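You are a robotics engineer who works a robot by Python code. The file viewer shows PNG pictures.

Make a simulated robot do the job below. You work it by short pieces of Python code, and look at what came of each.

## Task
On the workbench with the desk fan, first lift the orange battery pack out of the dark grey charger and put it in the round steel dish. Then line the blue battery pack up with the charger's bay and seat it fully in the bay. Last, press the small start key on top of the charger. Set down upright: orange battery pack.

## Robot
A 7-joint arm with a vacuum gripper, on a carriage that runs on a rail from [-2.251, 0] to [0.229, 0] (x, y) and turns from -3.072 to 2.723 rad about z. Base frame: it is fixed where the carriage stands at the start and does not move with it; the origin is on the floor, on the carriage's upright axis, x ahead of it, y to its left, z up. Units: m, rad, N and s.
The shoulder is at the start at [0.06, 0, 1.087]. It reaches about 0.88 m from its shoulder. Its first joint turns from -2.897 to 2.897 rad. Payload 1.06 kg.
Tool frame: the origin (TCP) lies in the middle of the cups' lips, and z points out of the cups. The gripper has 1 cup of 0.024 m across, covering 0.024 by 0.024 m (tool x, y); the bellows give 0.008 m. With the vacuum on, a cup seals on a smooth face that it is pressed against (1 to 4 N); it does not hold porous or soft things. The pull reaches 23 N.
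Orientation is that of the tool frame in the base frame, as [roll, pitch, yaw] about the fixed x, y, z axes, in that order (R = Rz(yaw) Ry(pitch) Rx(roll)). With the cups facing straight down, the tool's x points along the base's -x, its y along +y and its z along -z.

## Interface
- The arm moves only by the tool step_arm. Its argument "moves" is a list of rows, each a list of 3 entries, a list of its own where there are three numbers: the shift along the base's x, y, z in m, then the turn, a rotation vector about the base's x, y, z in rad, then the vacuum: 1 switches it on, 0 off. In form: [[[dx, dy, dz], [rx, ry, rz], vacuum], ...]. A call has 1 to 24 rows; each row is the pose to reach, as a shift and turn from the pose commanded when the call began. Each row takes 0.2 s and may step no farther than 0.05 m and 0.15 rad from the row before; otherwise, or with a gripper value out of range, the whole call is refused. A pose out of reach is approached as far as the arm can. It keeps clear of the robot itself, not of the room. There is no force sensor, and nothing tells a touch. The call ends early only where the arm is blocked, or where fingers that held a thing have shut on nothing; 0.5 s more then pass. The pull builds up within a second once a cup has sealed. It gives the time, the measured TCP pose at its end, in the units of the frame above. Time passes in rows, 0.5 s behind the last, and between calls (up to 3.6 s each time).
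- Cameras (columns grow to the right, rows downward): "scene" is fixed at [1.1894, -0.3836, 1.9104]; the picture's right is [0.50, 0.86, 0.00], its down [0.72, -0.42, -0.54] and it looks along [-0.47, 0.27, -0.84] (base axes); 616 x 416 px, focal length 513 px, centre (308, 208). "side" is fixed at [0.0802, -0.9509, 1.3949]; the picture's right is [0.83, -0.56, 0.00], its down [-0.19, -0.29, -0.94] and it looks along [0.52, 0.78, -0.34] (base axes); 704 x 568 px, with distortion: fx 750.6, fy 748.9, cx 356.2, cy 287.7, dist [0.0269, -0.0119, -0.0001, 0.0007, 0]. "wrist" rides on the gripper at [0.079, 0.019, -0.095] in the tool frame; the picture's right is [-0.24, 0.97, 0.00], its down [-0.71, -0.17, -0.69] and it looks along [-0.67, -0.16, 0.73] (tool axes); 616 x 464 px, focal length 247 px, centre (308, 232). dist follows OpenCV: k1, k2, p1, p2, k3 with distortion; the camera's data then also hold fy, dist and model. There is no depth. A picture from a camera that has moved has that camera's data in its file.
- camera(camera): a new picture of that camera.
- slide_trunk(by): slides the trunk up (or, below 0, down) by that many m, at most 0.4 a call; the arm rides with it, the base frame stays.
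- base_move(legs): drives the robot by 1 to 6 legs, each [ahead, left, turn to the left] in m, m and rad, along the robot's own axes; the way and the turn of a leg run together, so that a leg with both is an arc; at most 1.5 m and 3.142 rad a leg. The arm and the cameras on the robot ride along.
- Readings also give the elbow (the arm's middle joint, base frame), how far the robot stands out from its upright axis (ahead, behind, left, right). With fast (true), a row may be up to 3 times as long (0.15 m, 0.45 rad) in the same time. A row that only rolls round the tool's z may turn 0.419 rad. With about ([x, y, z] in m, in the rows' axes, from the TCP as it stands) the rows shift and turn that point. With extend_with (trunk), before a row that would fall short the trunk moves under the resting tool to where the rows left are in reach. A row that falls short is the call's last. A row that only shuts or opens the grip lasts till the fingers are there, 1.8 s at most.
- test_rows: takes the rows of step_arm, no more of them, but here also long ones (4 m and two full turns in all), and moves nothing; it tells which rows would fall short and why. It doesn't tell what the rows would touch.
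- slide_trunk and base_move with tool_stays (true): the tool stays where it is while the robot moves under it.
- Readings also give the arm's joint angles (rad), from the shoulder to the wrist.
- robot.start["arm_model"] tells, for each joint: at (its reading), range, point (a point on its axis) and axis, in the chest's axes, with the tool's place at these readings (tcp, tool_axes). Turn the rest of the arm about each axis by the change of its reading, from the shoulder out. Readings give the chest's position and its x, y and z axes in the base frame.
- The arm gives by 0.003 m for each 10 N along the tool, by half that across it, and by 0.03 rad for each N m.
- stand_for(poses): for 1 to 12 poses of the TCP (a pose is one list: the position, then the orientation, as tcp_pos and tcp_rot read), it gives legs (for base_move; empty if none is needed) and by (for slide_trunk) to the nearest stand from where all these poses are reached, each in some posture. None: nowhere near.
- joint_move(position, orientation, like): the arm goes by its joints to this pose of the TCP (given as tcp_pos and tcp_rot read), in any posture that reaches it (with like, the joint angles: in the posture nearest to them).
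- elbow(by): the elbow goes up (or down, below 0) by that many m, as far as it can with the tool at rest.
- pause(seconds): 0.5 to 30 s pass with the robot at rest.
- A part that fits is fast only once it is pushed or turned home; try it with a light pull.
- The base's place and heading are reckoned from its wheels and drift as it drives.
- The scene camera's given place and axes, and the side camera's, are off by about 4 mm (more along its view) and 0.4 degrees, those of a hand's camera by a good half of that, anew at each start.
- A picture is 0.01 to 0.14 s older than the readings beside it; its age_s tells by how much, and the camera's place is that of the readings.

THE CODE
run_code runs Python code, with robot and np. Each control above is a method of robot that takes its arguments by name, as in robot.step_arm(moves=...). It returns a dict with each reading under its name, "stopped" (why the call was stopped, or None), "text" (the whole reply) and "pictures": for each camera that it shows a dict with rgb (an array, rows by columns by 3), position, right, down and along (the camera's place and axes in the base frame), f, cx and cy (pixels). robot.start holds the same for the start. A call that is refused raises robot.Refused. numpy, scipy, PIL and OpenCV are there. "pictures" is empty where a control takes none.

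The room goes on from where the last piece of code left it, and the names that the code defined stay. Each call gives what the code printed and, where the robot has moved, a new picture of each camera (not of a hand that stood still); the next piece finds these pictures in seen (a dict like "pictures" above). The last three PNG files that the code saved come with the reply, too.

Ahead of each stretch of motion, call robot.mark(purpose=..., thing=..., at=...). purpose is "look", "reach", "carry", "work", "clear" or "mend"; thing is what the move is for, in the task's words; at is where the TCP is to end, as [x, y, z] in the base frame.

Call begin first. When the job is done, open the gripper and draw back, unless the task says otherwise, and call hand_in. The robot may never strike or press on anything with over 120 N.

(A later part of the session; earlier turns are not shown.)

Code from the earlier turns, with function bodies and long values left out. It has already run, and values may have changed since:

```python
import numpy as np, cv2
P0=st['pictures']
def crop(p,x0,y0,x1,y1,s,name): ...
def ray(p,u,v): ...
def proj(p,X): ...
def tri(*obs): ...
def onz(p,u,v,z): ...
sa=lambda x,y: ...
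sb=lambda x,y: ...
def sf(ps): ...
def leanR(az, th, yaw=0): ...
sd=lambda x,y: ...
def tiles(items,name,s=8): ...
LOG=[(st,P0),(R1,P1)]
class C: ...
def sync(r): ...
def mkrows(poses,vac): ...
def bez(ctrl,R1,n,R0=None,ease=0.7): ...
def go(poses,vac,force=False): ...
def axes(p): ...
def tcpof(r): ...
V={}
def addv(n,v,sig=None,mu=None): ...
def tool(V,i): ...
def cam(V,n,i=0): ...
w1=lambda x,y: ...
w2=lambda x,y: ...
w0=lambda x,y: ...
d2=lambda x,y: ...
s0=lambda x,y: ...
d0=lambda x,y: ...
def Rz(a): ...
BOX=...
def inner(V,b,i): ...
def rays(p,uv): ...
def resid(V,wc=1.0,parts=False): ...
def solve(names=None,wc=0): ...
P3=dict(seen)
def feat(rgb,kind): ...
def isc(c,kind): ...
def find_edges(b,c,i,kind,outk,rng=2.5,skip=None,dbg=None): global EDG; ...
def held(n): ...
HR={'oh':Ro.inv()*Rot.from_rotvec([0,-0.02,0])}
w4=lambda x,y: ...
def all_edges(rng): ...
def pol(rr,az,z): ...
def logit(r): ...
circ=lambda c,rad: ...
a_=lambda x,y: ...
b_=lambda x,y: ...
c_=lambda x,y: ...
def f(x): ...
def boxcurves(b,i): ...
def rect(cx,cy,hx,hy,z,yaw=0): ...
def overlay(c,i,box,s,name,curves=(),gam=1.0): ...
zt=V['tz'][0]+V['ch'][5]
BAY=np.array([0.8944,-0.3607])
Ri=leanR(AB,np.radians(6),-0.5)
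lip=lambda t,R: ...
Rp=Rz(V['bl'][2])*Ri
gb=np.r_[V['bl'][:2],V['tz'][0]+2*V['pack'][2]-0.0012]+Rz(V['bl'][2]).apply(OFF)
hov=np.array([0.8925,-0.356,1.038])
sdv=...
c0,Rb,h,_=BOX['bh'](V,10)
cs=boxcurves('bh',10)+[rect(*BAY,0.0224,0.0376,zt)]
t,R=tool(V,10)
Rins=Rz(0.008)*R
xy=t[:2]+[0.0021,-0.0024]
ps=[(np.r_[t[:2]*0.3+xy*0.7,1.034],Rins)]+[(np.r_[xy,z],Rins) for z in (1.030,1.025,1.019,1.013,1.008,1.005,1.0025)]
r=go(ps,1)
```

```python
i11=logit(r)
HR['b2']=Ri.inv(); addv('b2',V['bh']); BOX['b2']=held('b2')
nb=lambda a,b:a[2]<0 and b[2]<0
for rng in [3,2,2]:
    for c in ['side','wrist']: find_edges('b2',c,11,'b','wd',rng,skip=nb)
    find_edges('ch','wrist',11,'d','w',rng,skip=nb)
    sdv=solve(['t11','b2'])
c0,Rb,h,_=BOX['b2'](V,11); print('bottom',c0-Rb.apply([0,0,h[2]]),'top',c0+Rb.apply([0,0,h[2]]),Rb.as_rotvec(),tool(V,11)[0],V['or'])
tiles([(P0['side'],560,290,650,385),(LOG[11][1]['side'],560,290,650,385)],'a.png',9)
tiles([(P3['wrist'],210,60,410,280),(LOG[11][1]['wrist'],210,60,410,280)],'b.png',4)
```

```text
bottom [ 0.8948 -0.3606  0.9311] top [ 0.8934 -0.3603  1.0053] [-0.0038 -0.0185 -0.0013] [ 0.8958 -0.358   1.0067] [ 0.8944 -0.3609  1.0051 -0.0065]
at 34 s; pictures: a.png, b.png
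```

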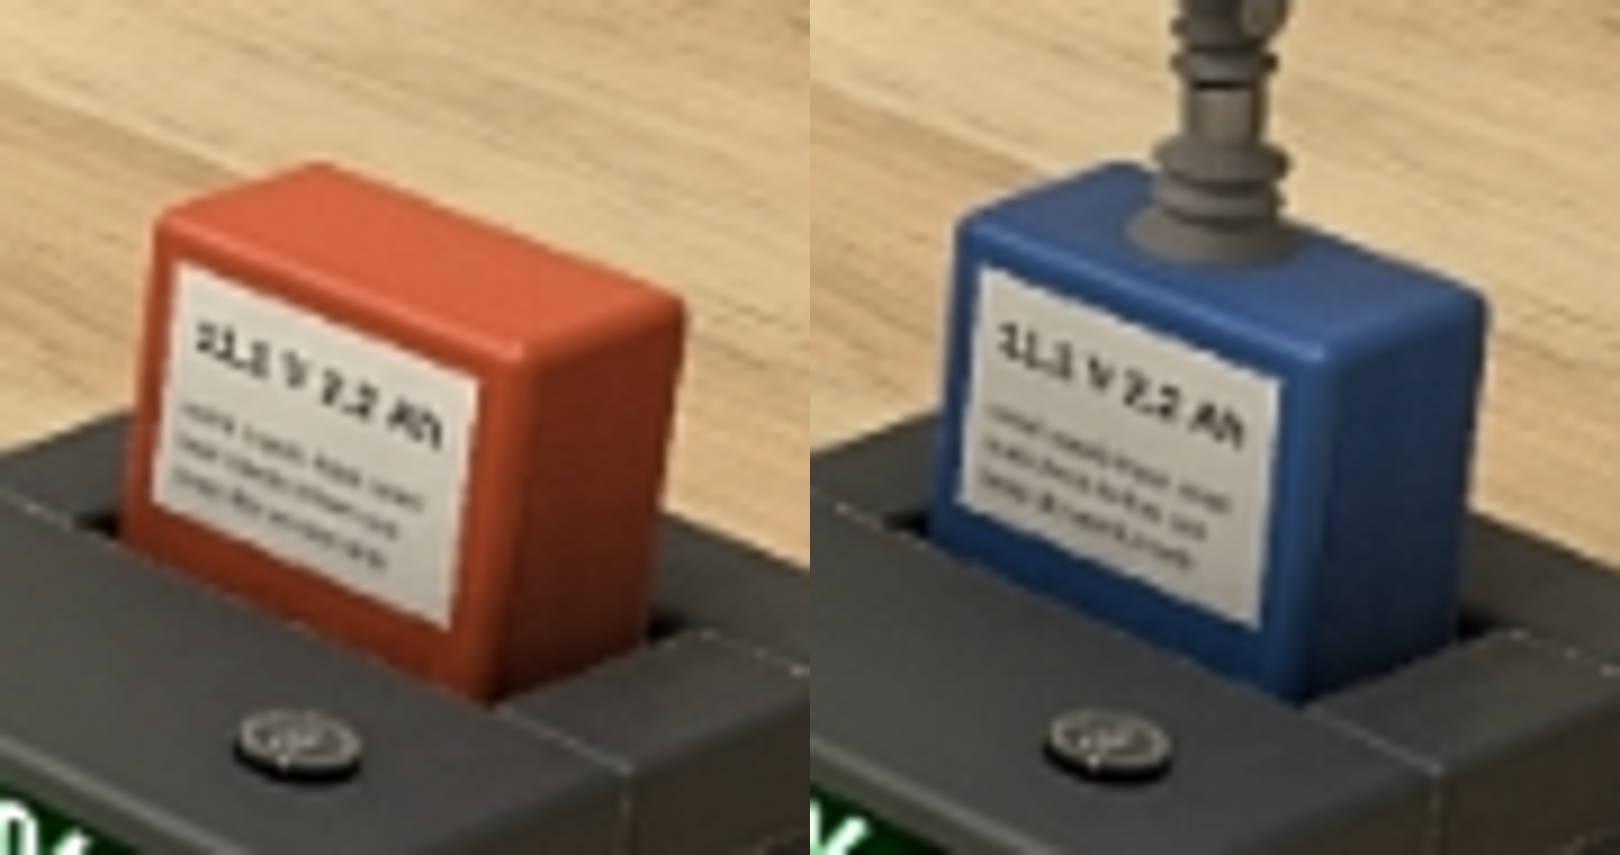

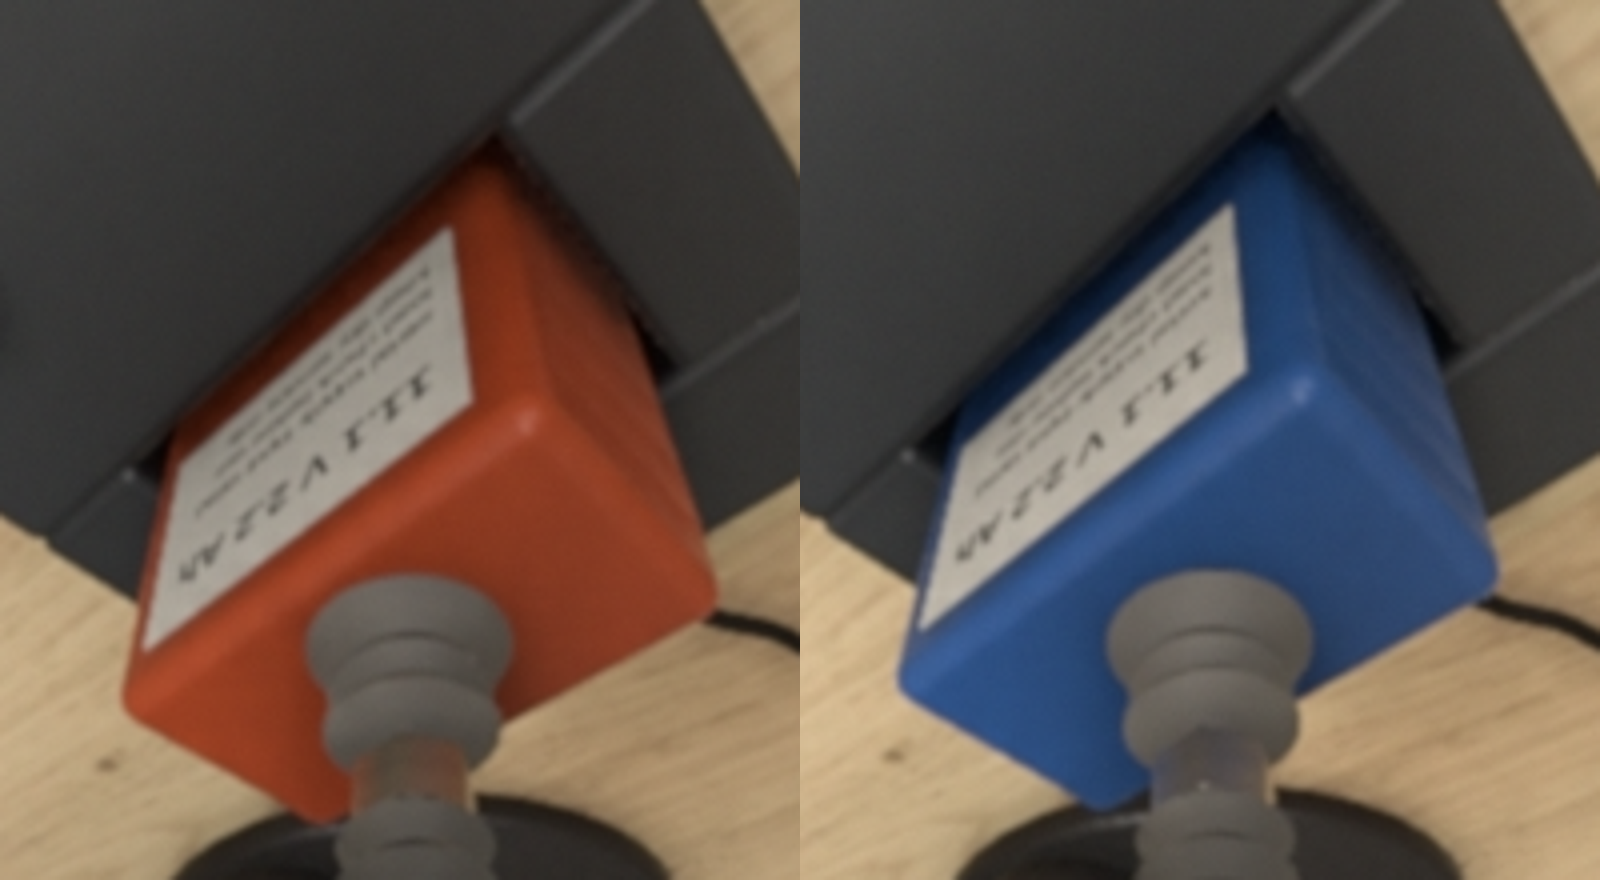

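```python
KEY=V['p_key'].copy(); kx=KEY[:2]+[-0.006,0]
Rk=leanR(0,0,-1.2)
robot.mark(purpose="clear",thing="blue battery pack",at=[xy[0]-0.002,xy[1]+0.001,1.024])
r=go([(np.r_[xy,1.0025],Rins),(np.r_[xy,1.005],Rins),(np.r_[xy,1.008],Rins),(np.r_[xy+[-0.0005,0.0003],1.015],Rins),(np.r_[xy+[-0.002,0.001],1.024],Rins)],0)
if r and not r['stopped']:
    robot.mark(purpose="reach",thing="start key",at=[kx[0],kx[1],0.97])
    ps=bez([C.p,[0.87,-0.37,1.045],[kx[0],kx[1],1.055],[kx[0],kx[1],1.0],[kx[0],kx[1],0.97]],Rk,8,ease=0.6)
    for p,_ in ps: print(p)
    r=go(ps,0)
```

```text
clock: 36.0
tcp_pos: [0.8945, -0.3567, 1.0254]
tcp_rot: [3.141, 0.101, 2.649]
joint angles: [-0.108, 1.323, -0.487, 0.415, 0.485, 1.349, -0.089]
elbow: [0.5748, -0.169, 1.2333]
joints allow a turn about the tool's z of: [3.142, -2.967]
trunk travel left (down, up): [-0.59, 0.0]
robot x, y, heading: [0.2219, 0.0019, -0.495]
stands out: [0.794, 2.418, 0.218, 1.391]
chest position: [0.2254, -0.0, 1.1824]
chest axes: [[0.8783, -0.4781, 0.0], [0.4781, 0.8783, 0.0], [0.0, 0.0, 1.0]]
cmd [ 0.8933 -0.3569  1.024 ] err [0.0012 0.0002 0.0014] [0.0047 0.0051 0.0035]
[ 0.8862 -0.3609  1.0296]
[ 0.874  -0.3679  1.0359]
[ 0.8577 -0.3773  1.0385]
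[ 0.8412 -0.387   1.0311]
[ 0.8312 -0.3928  1.0139]
[ 0.8275 -0.395   0.9953]
[ 0.8266 -0.3955  0.9799]
[ 0.8266 -0.3955  0.97  ]
clock: 38.1
tcp_pos: [0.8275, -0.3945, 0.9734]
tcp_rot: [3.138, -0.003, 1.942]
joint angles: [-0.113, 1.274, -0.588, 0.73, 0.595, 1.257, 0.414]
elbow: [0.5709, -0.1673, 1.2504]
joints allow a turn about the tool's z of: [2.618, -3.665]
trunk travel left (down, up): [-0.59, 0.0]
robot x, y, heading: [0.2219, 0.0019, -0.495]
stands out: [0.765, 2.418, 0.219, 1.391]
chest position: [0.2243, 0.0014, 1.1831]
chest axes: [[0.8783, -0.478, 0.0001], [0.478, 0.8783, -0.0001], [-0.0001, 0.0002, 1.0]]
cmd [ 0.8266 -0.3955  0.97  ] err [0.0009 0.001  0.0034] [ 0.0041 -0.0023  0.0004]
at 38 s; pictures: scene, wrist, side
```

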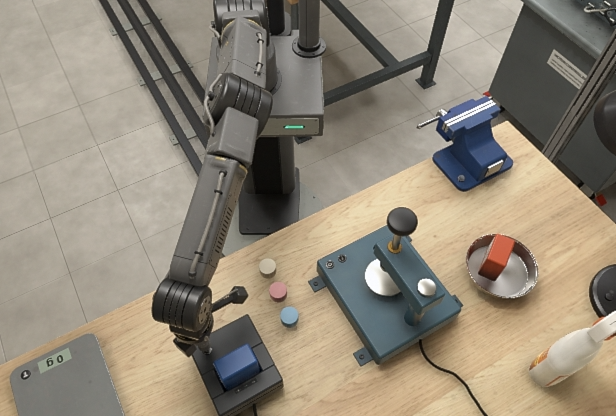

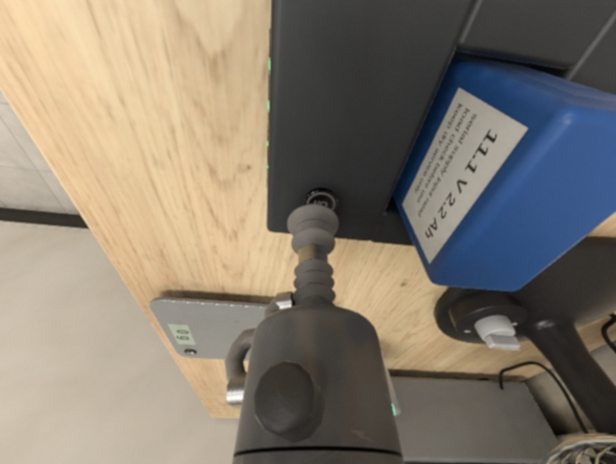

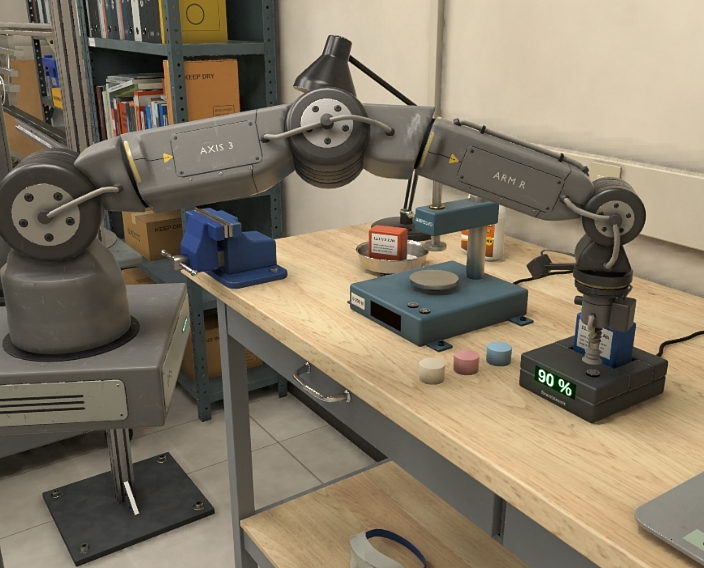

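```python
i12=logit(r)
addv('bs',V['or']); BOX['bs']=lambda V,i:(np.r_[V['bs'][:2],V['bs'][2]-V['pack'][2]],Rz(V['bs'][3]),V['pack'][:3],V['pack'][3])
for rng in [4,2]:
    find_edges('ch','wrist',12,'d','w',rng,skip=nb)
    for c in ['scene','side','wrist']: find_edges('bs',c,12,'b','wd',rng,skip=nb)
    sdv=solve(['t12','bs'])
t,R=tool(V,12); print(t,V['t12'],V['bs'],sdv)
overlay('side',12,(555,300,660,390),9,'a.png',[lip(t,R)],0.7)
if np.abs(V['t12'][:3]).max()<0.003:
    C.p,C.R=t,R
    robot.mark(purpose="work",thing="start key",at=[kx[0],kx[1],0.952])
    r=go([(np.r_[kx,z],Rk) for z in (0.965,0.958,0.954,0.9515,0.9498)],0)
```

```text
[ 0.8279 -0.3953  0.972 ] [ 0.0004 -0.0008 -0.0014 -0.0003  0.0003 -0.0006] [ 0.8945 -0.3607  1.0052 -0.0006] {'t12': array([0.0001, 0.0002, 0.0003, 0.0012, 0.0012, 0.0012]), 'bs': array([0.0002, 0.0002, 0.0003, 0.0097])}
clock: 39.5
tcp_pos: [0.8256, -0.3962, 0.9507]
tcp_rot: [3.141, -0.004, 1.945]
joint angles: [-0.108, 1.304, -0.576, 0.737, 0.599, 1.218, 0.407]
elbow: [0.574, -0.1702, 1.2433]
joints allow a turn about the tool's z of: [2.618, -3.665]
trunk travel left (down, up): [-0.59, 0.0]
robot x, y, heading: [0.2219, 0.0019, -0.495]
stands out: [0.764, 2.418, 0.219, 1.391]
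chest position: [0.2243, 0.0013, 1.1831]
chest axes: [[0.8783, -0.478, 0.0002], [0.478, 0.8783, -0.0001], [-0.0001, 0.0002, 1.0]]
cmd [ 0.8266 -0.3955  0.9498] err [-0.001  -0.0007  0.0009] [0.0039 0.0009 0.0034]
at 39 s; pictures: scene, wrist, side, a.png
```

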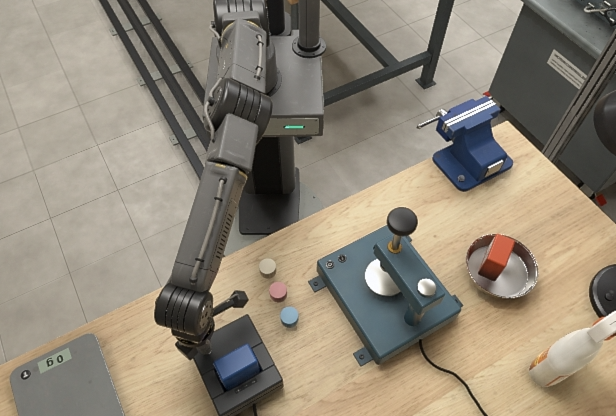

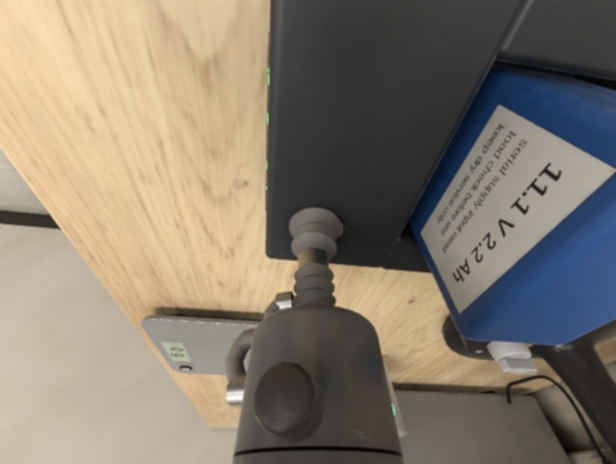

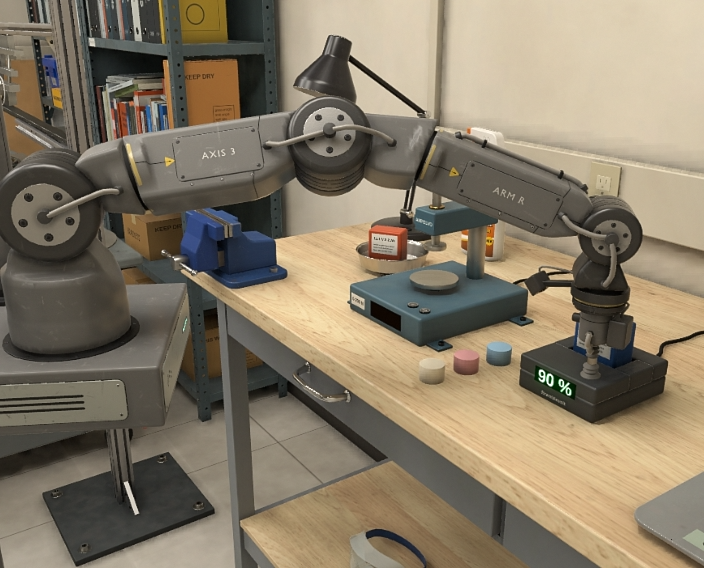

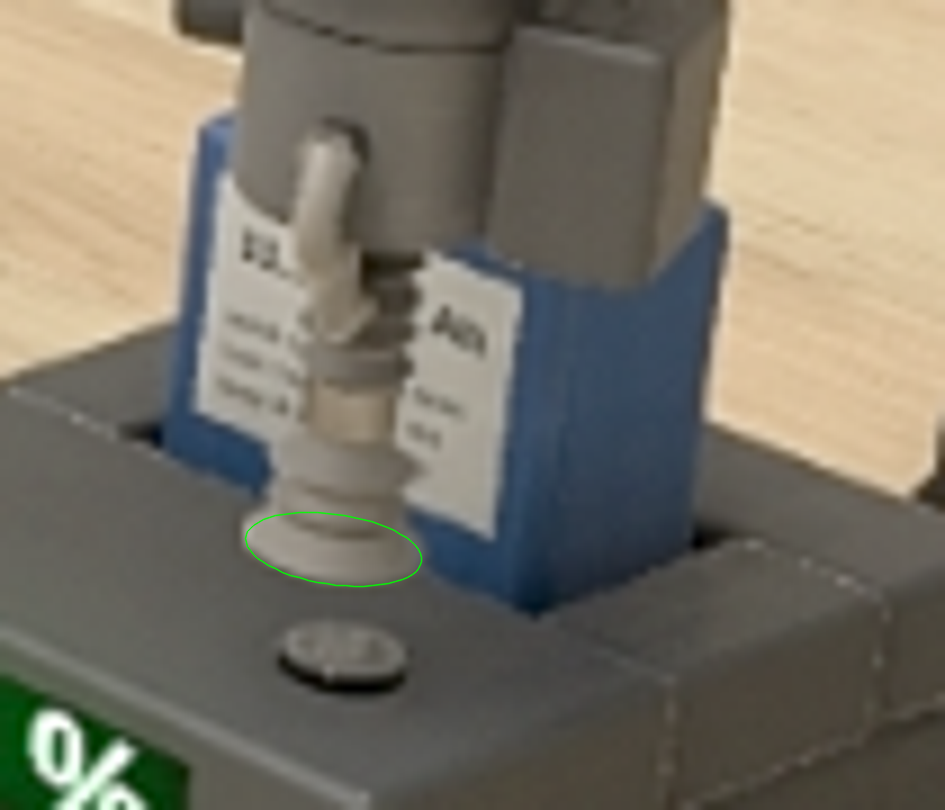

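```python
i13=logit(r)
for rng in [4,2]:
    find_edges('ch','wrist',13,'d','w',rng,skip=nb); find_edges('bs','wrist',13,'b','wd',rng,skip=nb)
    sdv=solve(['t13'])
t,R=tool(V,13); print(t,V['t13'])
def gm(p,g=0.6): return {'rgb':(255*(p['rgb']/255.)**g).astype(np.uint8)}
tiles([(gm(LOG[12][1]['wrist']),275,180,360,320),(gm(LOG[13][1]['wrist']),275,180,360,320)],'a.png',9)
tiles([(gm(LOG[12][1]['side']),570,325,615,390),(gm(LOG[13][1]['side']),570,325,615,390)],'b.png',17)
overlay('wrist',13,(275,190,360,270),14,'c.png',[lip(t,R),circ(KEY,0.0085),circ([KEY[0],KEY[1],zt],0.0085)],0.55)
```

```text
[ 0.826  -0.3962  0.9501] [ 0.0004 -0.     -0.0006  0.0002 -0.0001 -0.0011]
at 39 s; pictures: a.png, b.png, c.png
```

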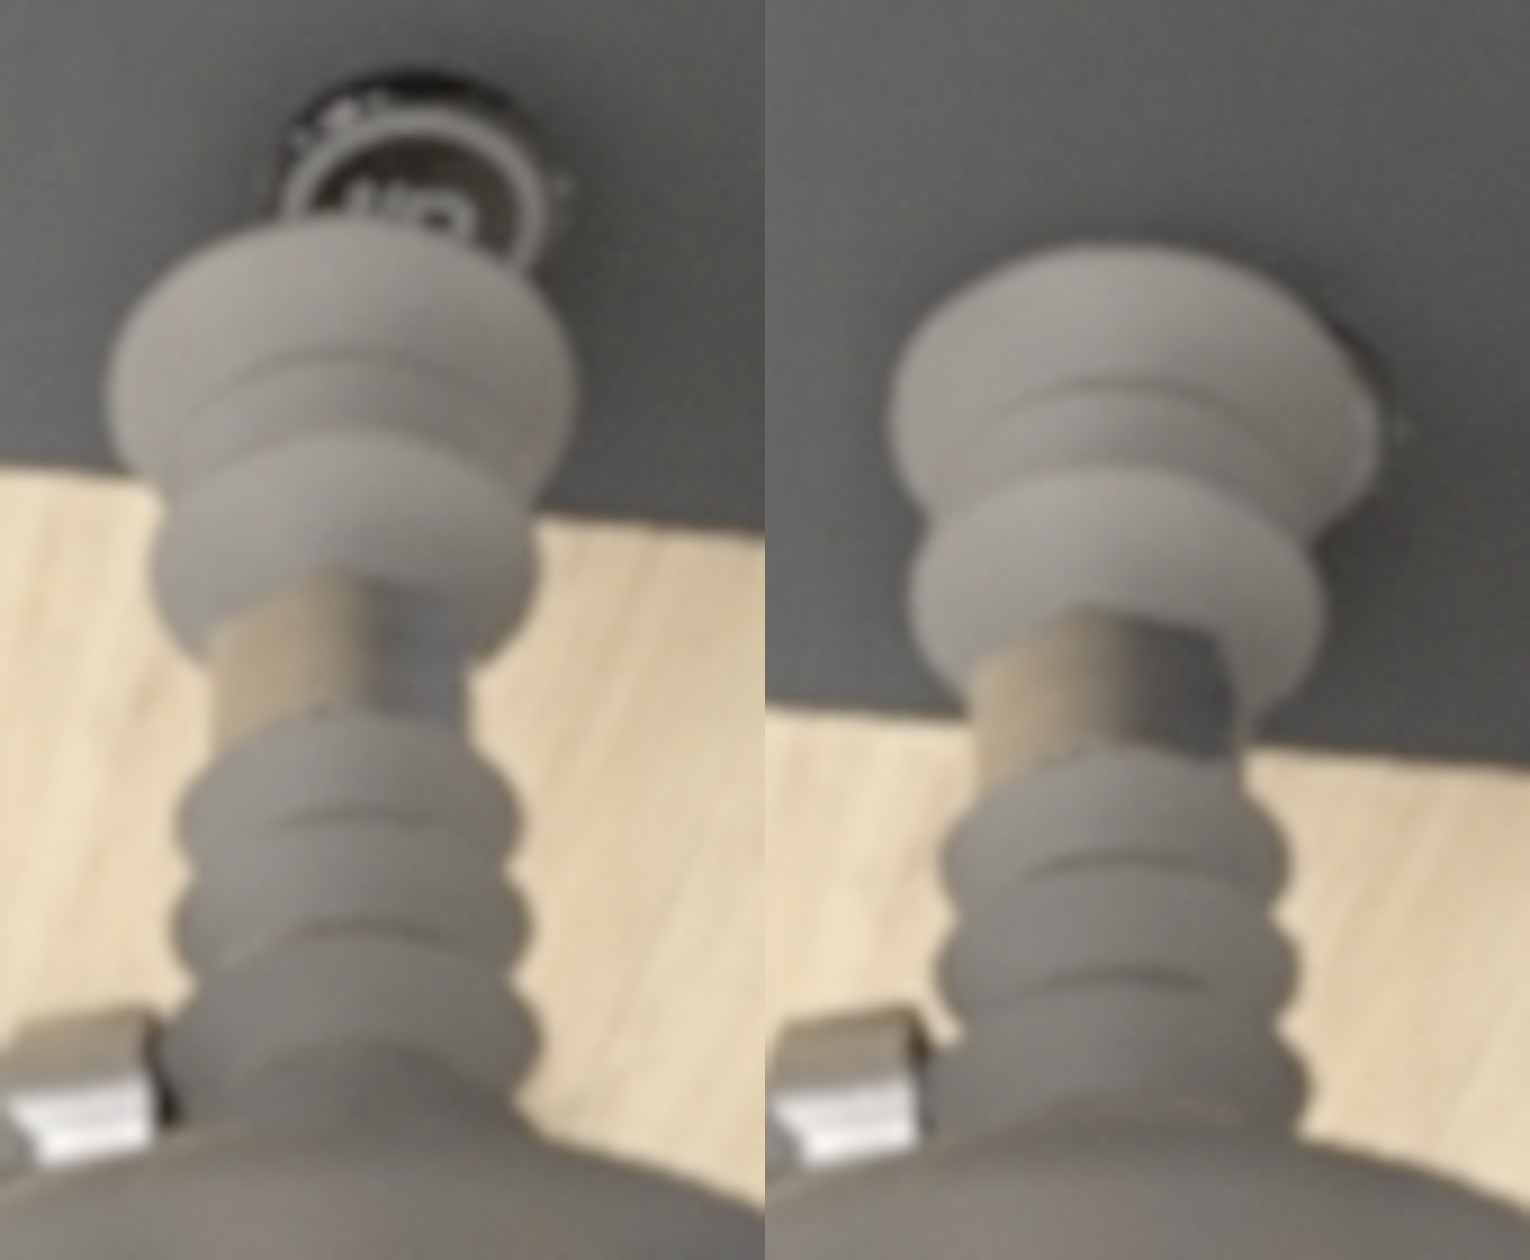

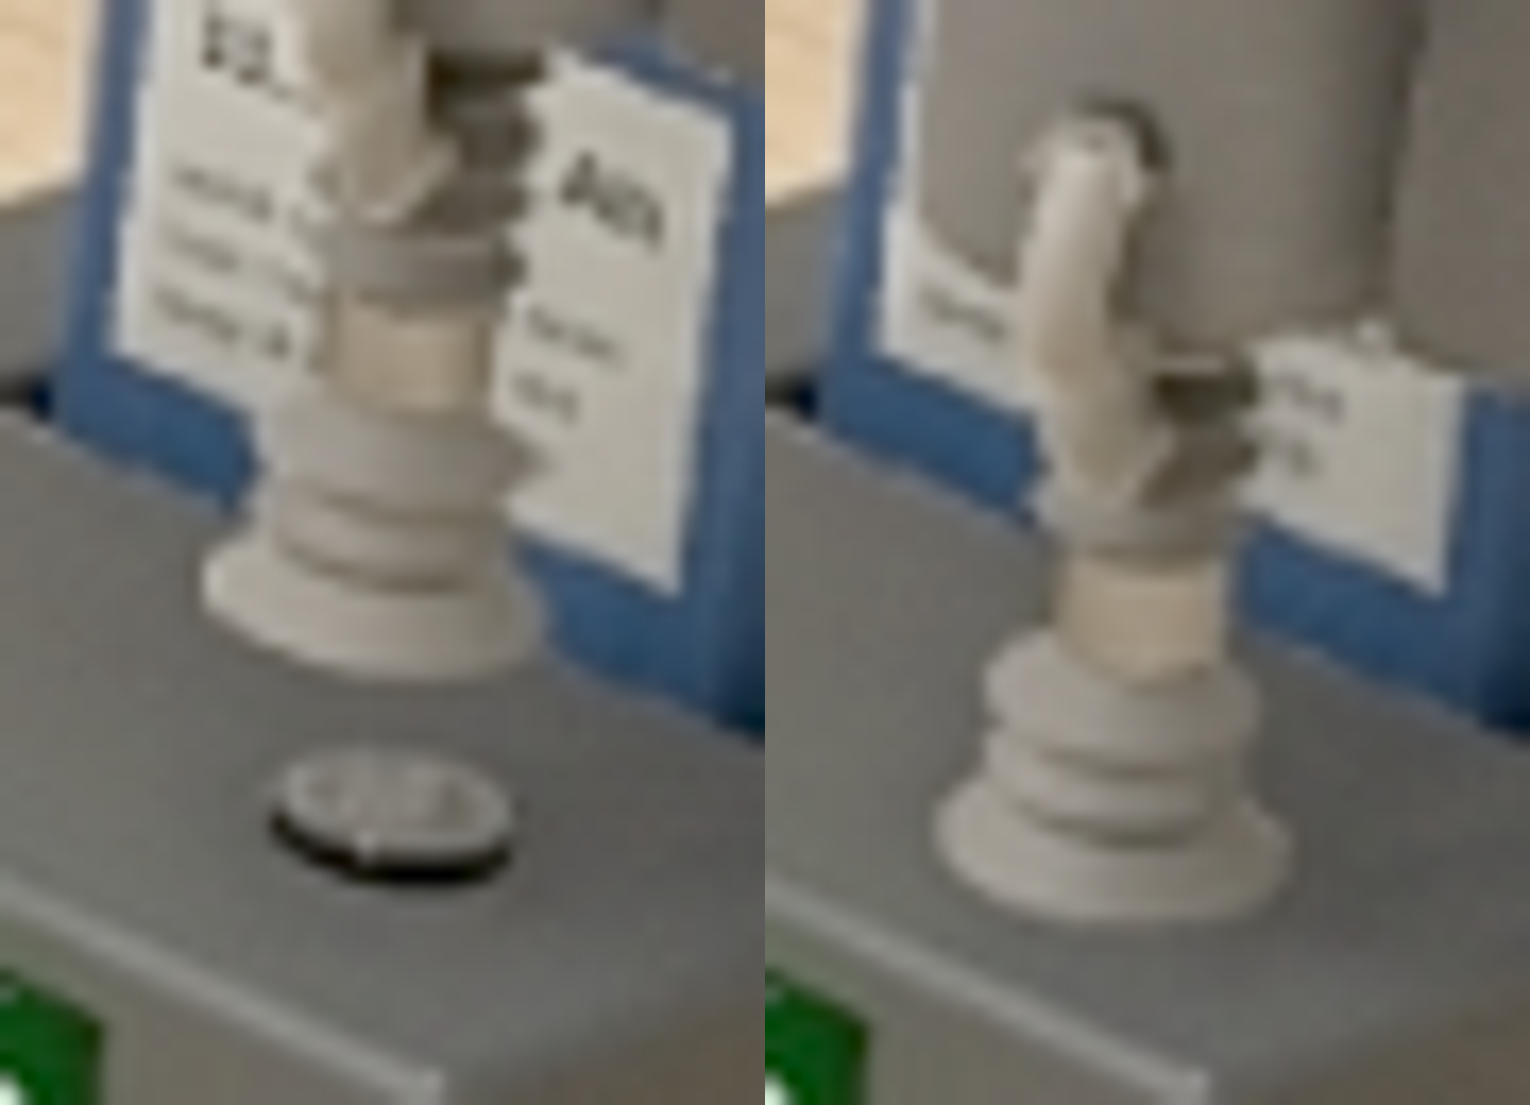

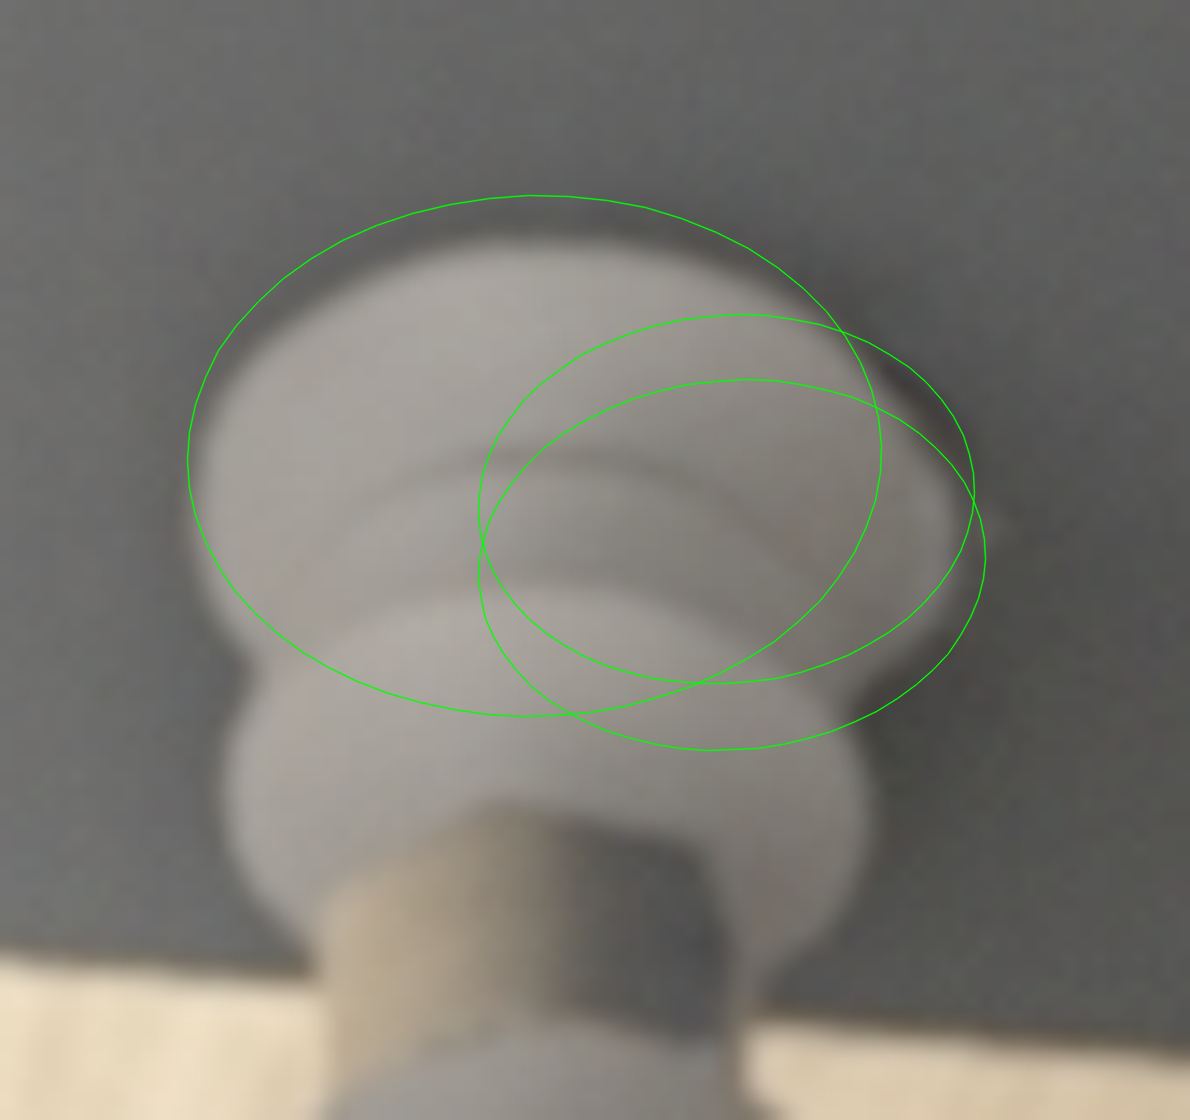

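```python
robot.mark(purpose="work",thing="start key",at=[kx[0],kx[1],0.943])
r=go([(np.r_[kx+[0.001,0.0003],z],Rk) for z in (0.947,0.9445,0.9425,0.9415)],0)
```

```text
clock: 40.4
tcp_pos: [0.8251, -0.3944, 0.9451]
tcp_rot: [3.138, -0.002, 1.943]
joint angles: [-0.108, 1.314, -0.572, 0.733, 0.599, 1.21, 0.408]
elbow: [0.5728, -0.1714, 1.2375]
joints allow a turn about the tool's z of: [2.618, -3.665]
trunk travel left (down, up): [-0.59, 0.0]
robot x, y, heading: [0.2219, 0.0019, -0.495]
stands out: [0.763, 2.418, 0.218, 1.391]
chest position: [0.2239, 0.0013, 1.1831]
chest axes: [[0.8783, -0.4781, 0.0005], [0.4781, 0.8783, 0.0001], [-0.0005, 0.0001, 1.0]]
cmd [ 0.8276 -0.3952  0.9415] err [-0.0025  0.0008  0.0036] [ 0.0032 -0.0026  0.0014]
at 40 s; pictures: scene, wrist, side
```

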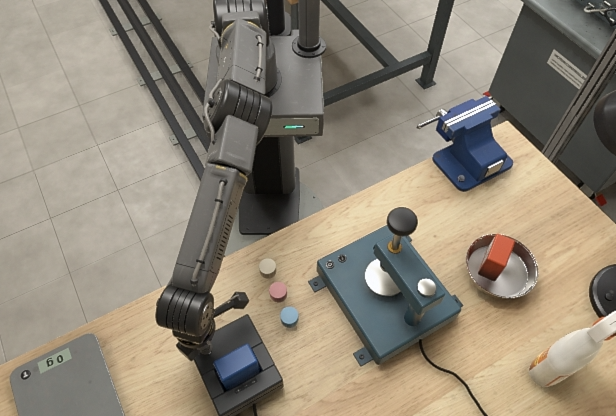

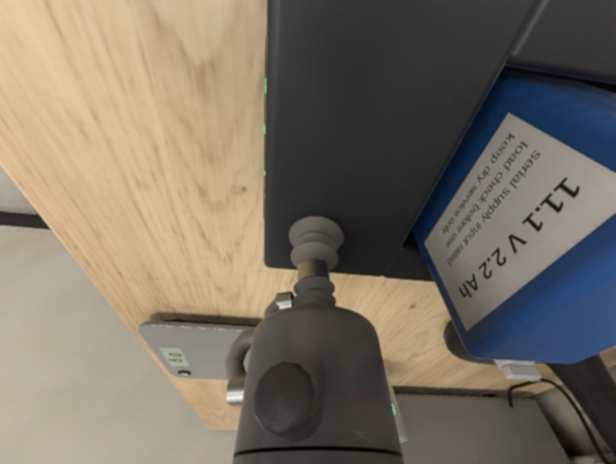

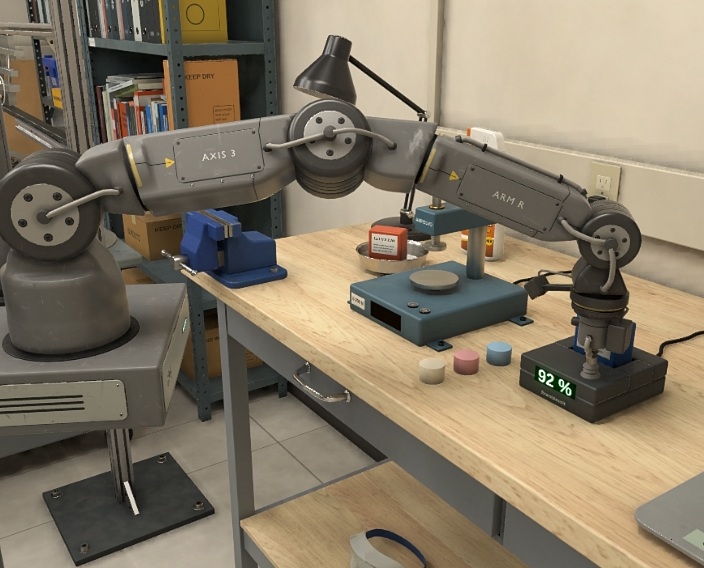

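```python
i14=logit(r)
end=np.array([0.74,-0.35,1.10])
robot.mark(purpose="clear",thing="start key",at=list(end))
r=go(bez([C.p,C.p+[0,0,0.06],[0.82,-0.39,1.06],end],Rk,8),0)
```

```text
clock: 42.5
tcp_pos: [0.7379, -0.3505, 1.1005]
tcp_rot: [3.141, -0.003, 1.942]
joint angles: [-0.321, 0.77, -0.691, 1.367, 0.503, 1.185, 0.278]
elbow: [0.5212, -0.0933, 1.4035]
joints allow a turn about the tool's z of: [2.967, -4.014]
trunk travel left (down, up): [-0.59, 0.0]
robot x, y, heading: [0.2219, 0.0019, -0.495]
stands out: [0.669, 2.418, 0.219, 1.391]
chest position: [0.2259, 0.0011, 1.1825]
chest axes: [[0.8783, -0.478, -0.0001], [0.478, 0.8783, 0.0], [0.0001, -0.0001, 1.0]]
cmd [ 0.74 -0.35  1.1 ] err [-0.0021 -0.0005  0.0005] [0.003  0.0005 0.0004]
at 42 s; pictures: scene, wrist, side
```

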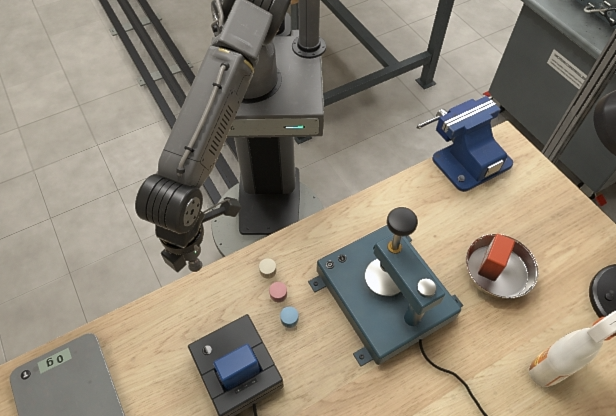

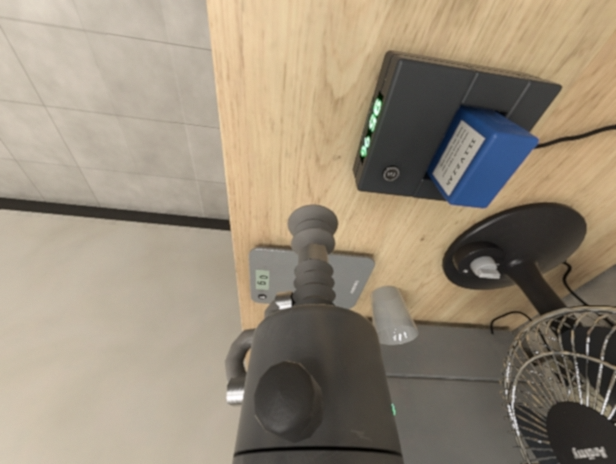

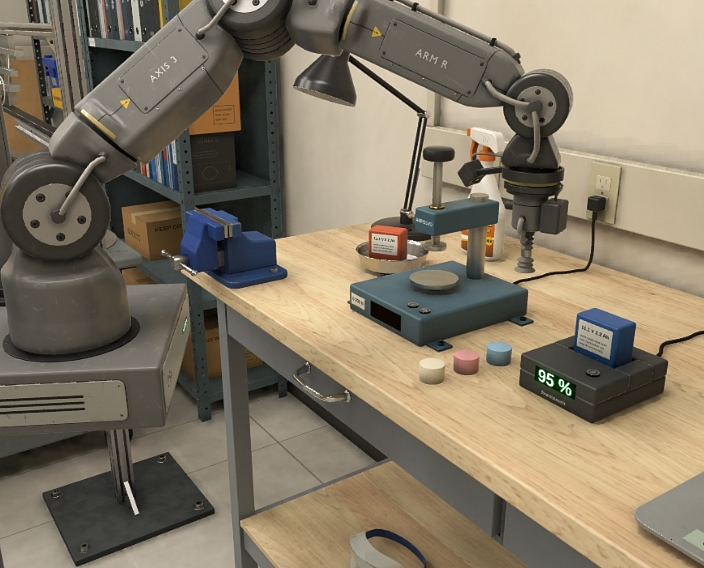

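Request:
hand_in()

```text
Handed in.
```

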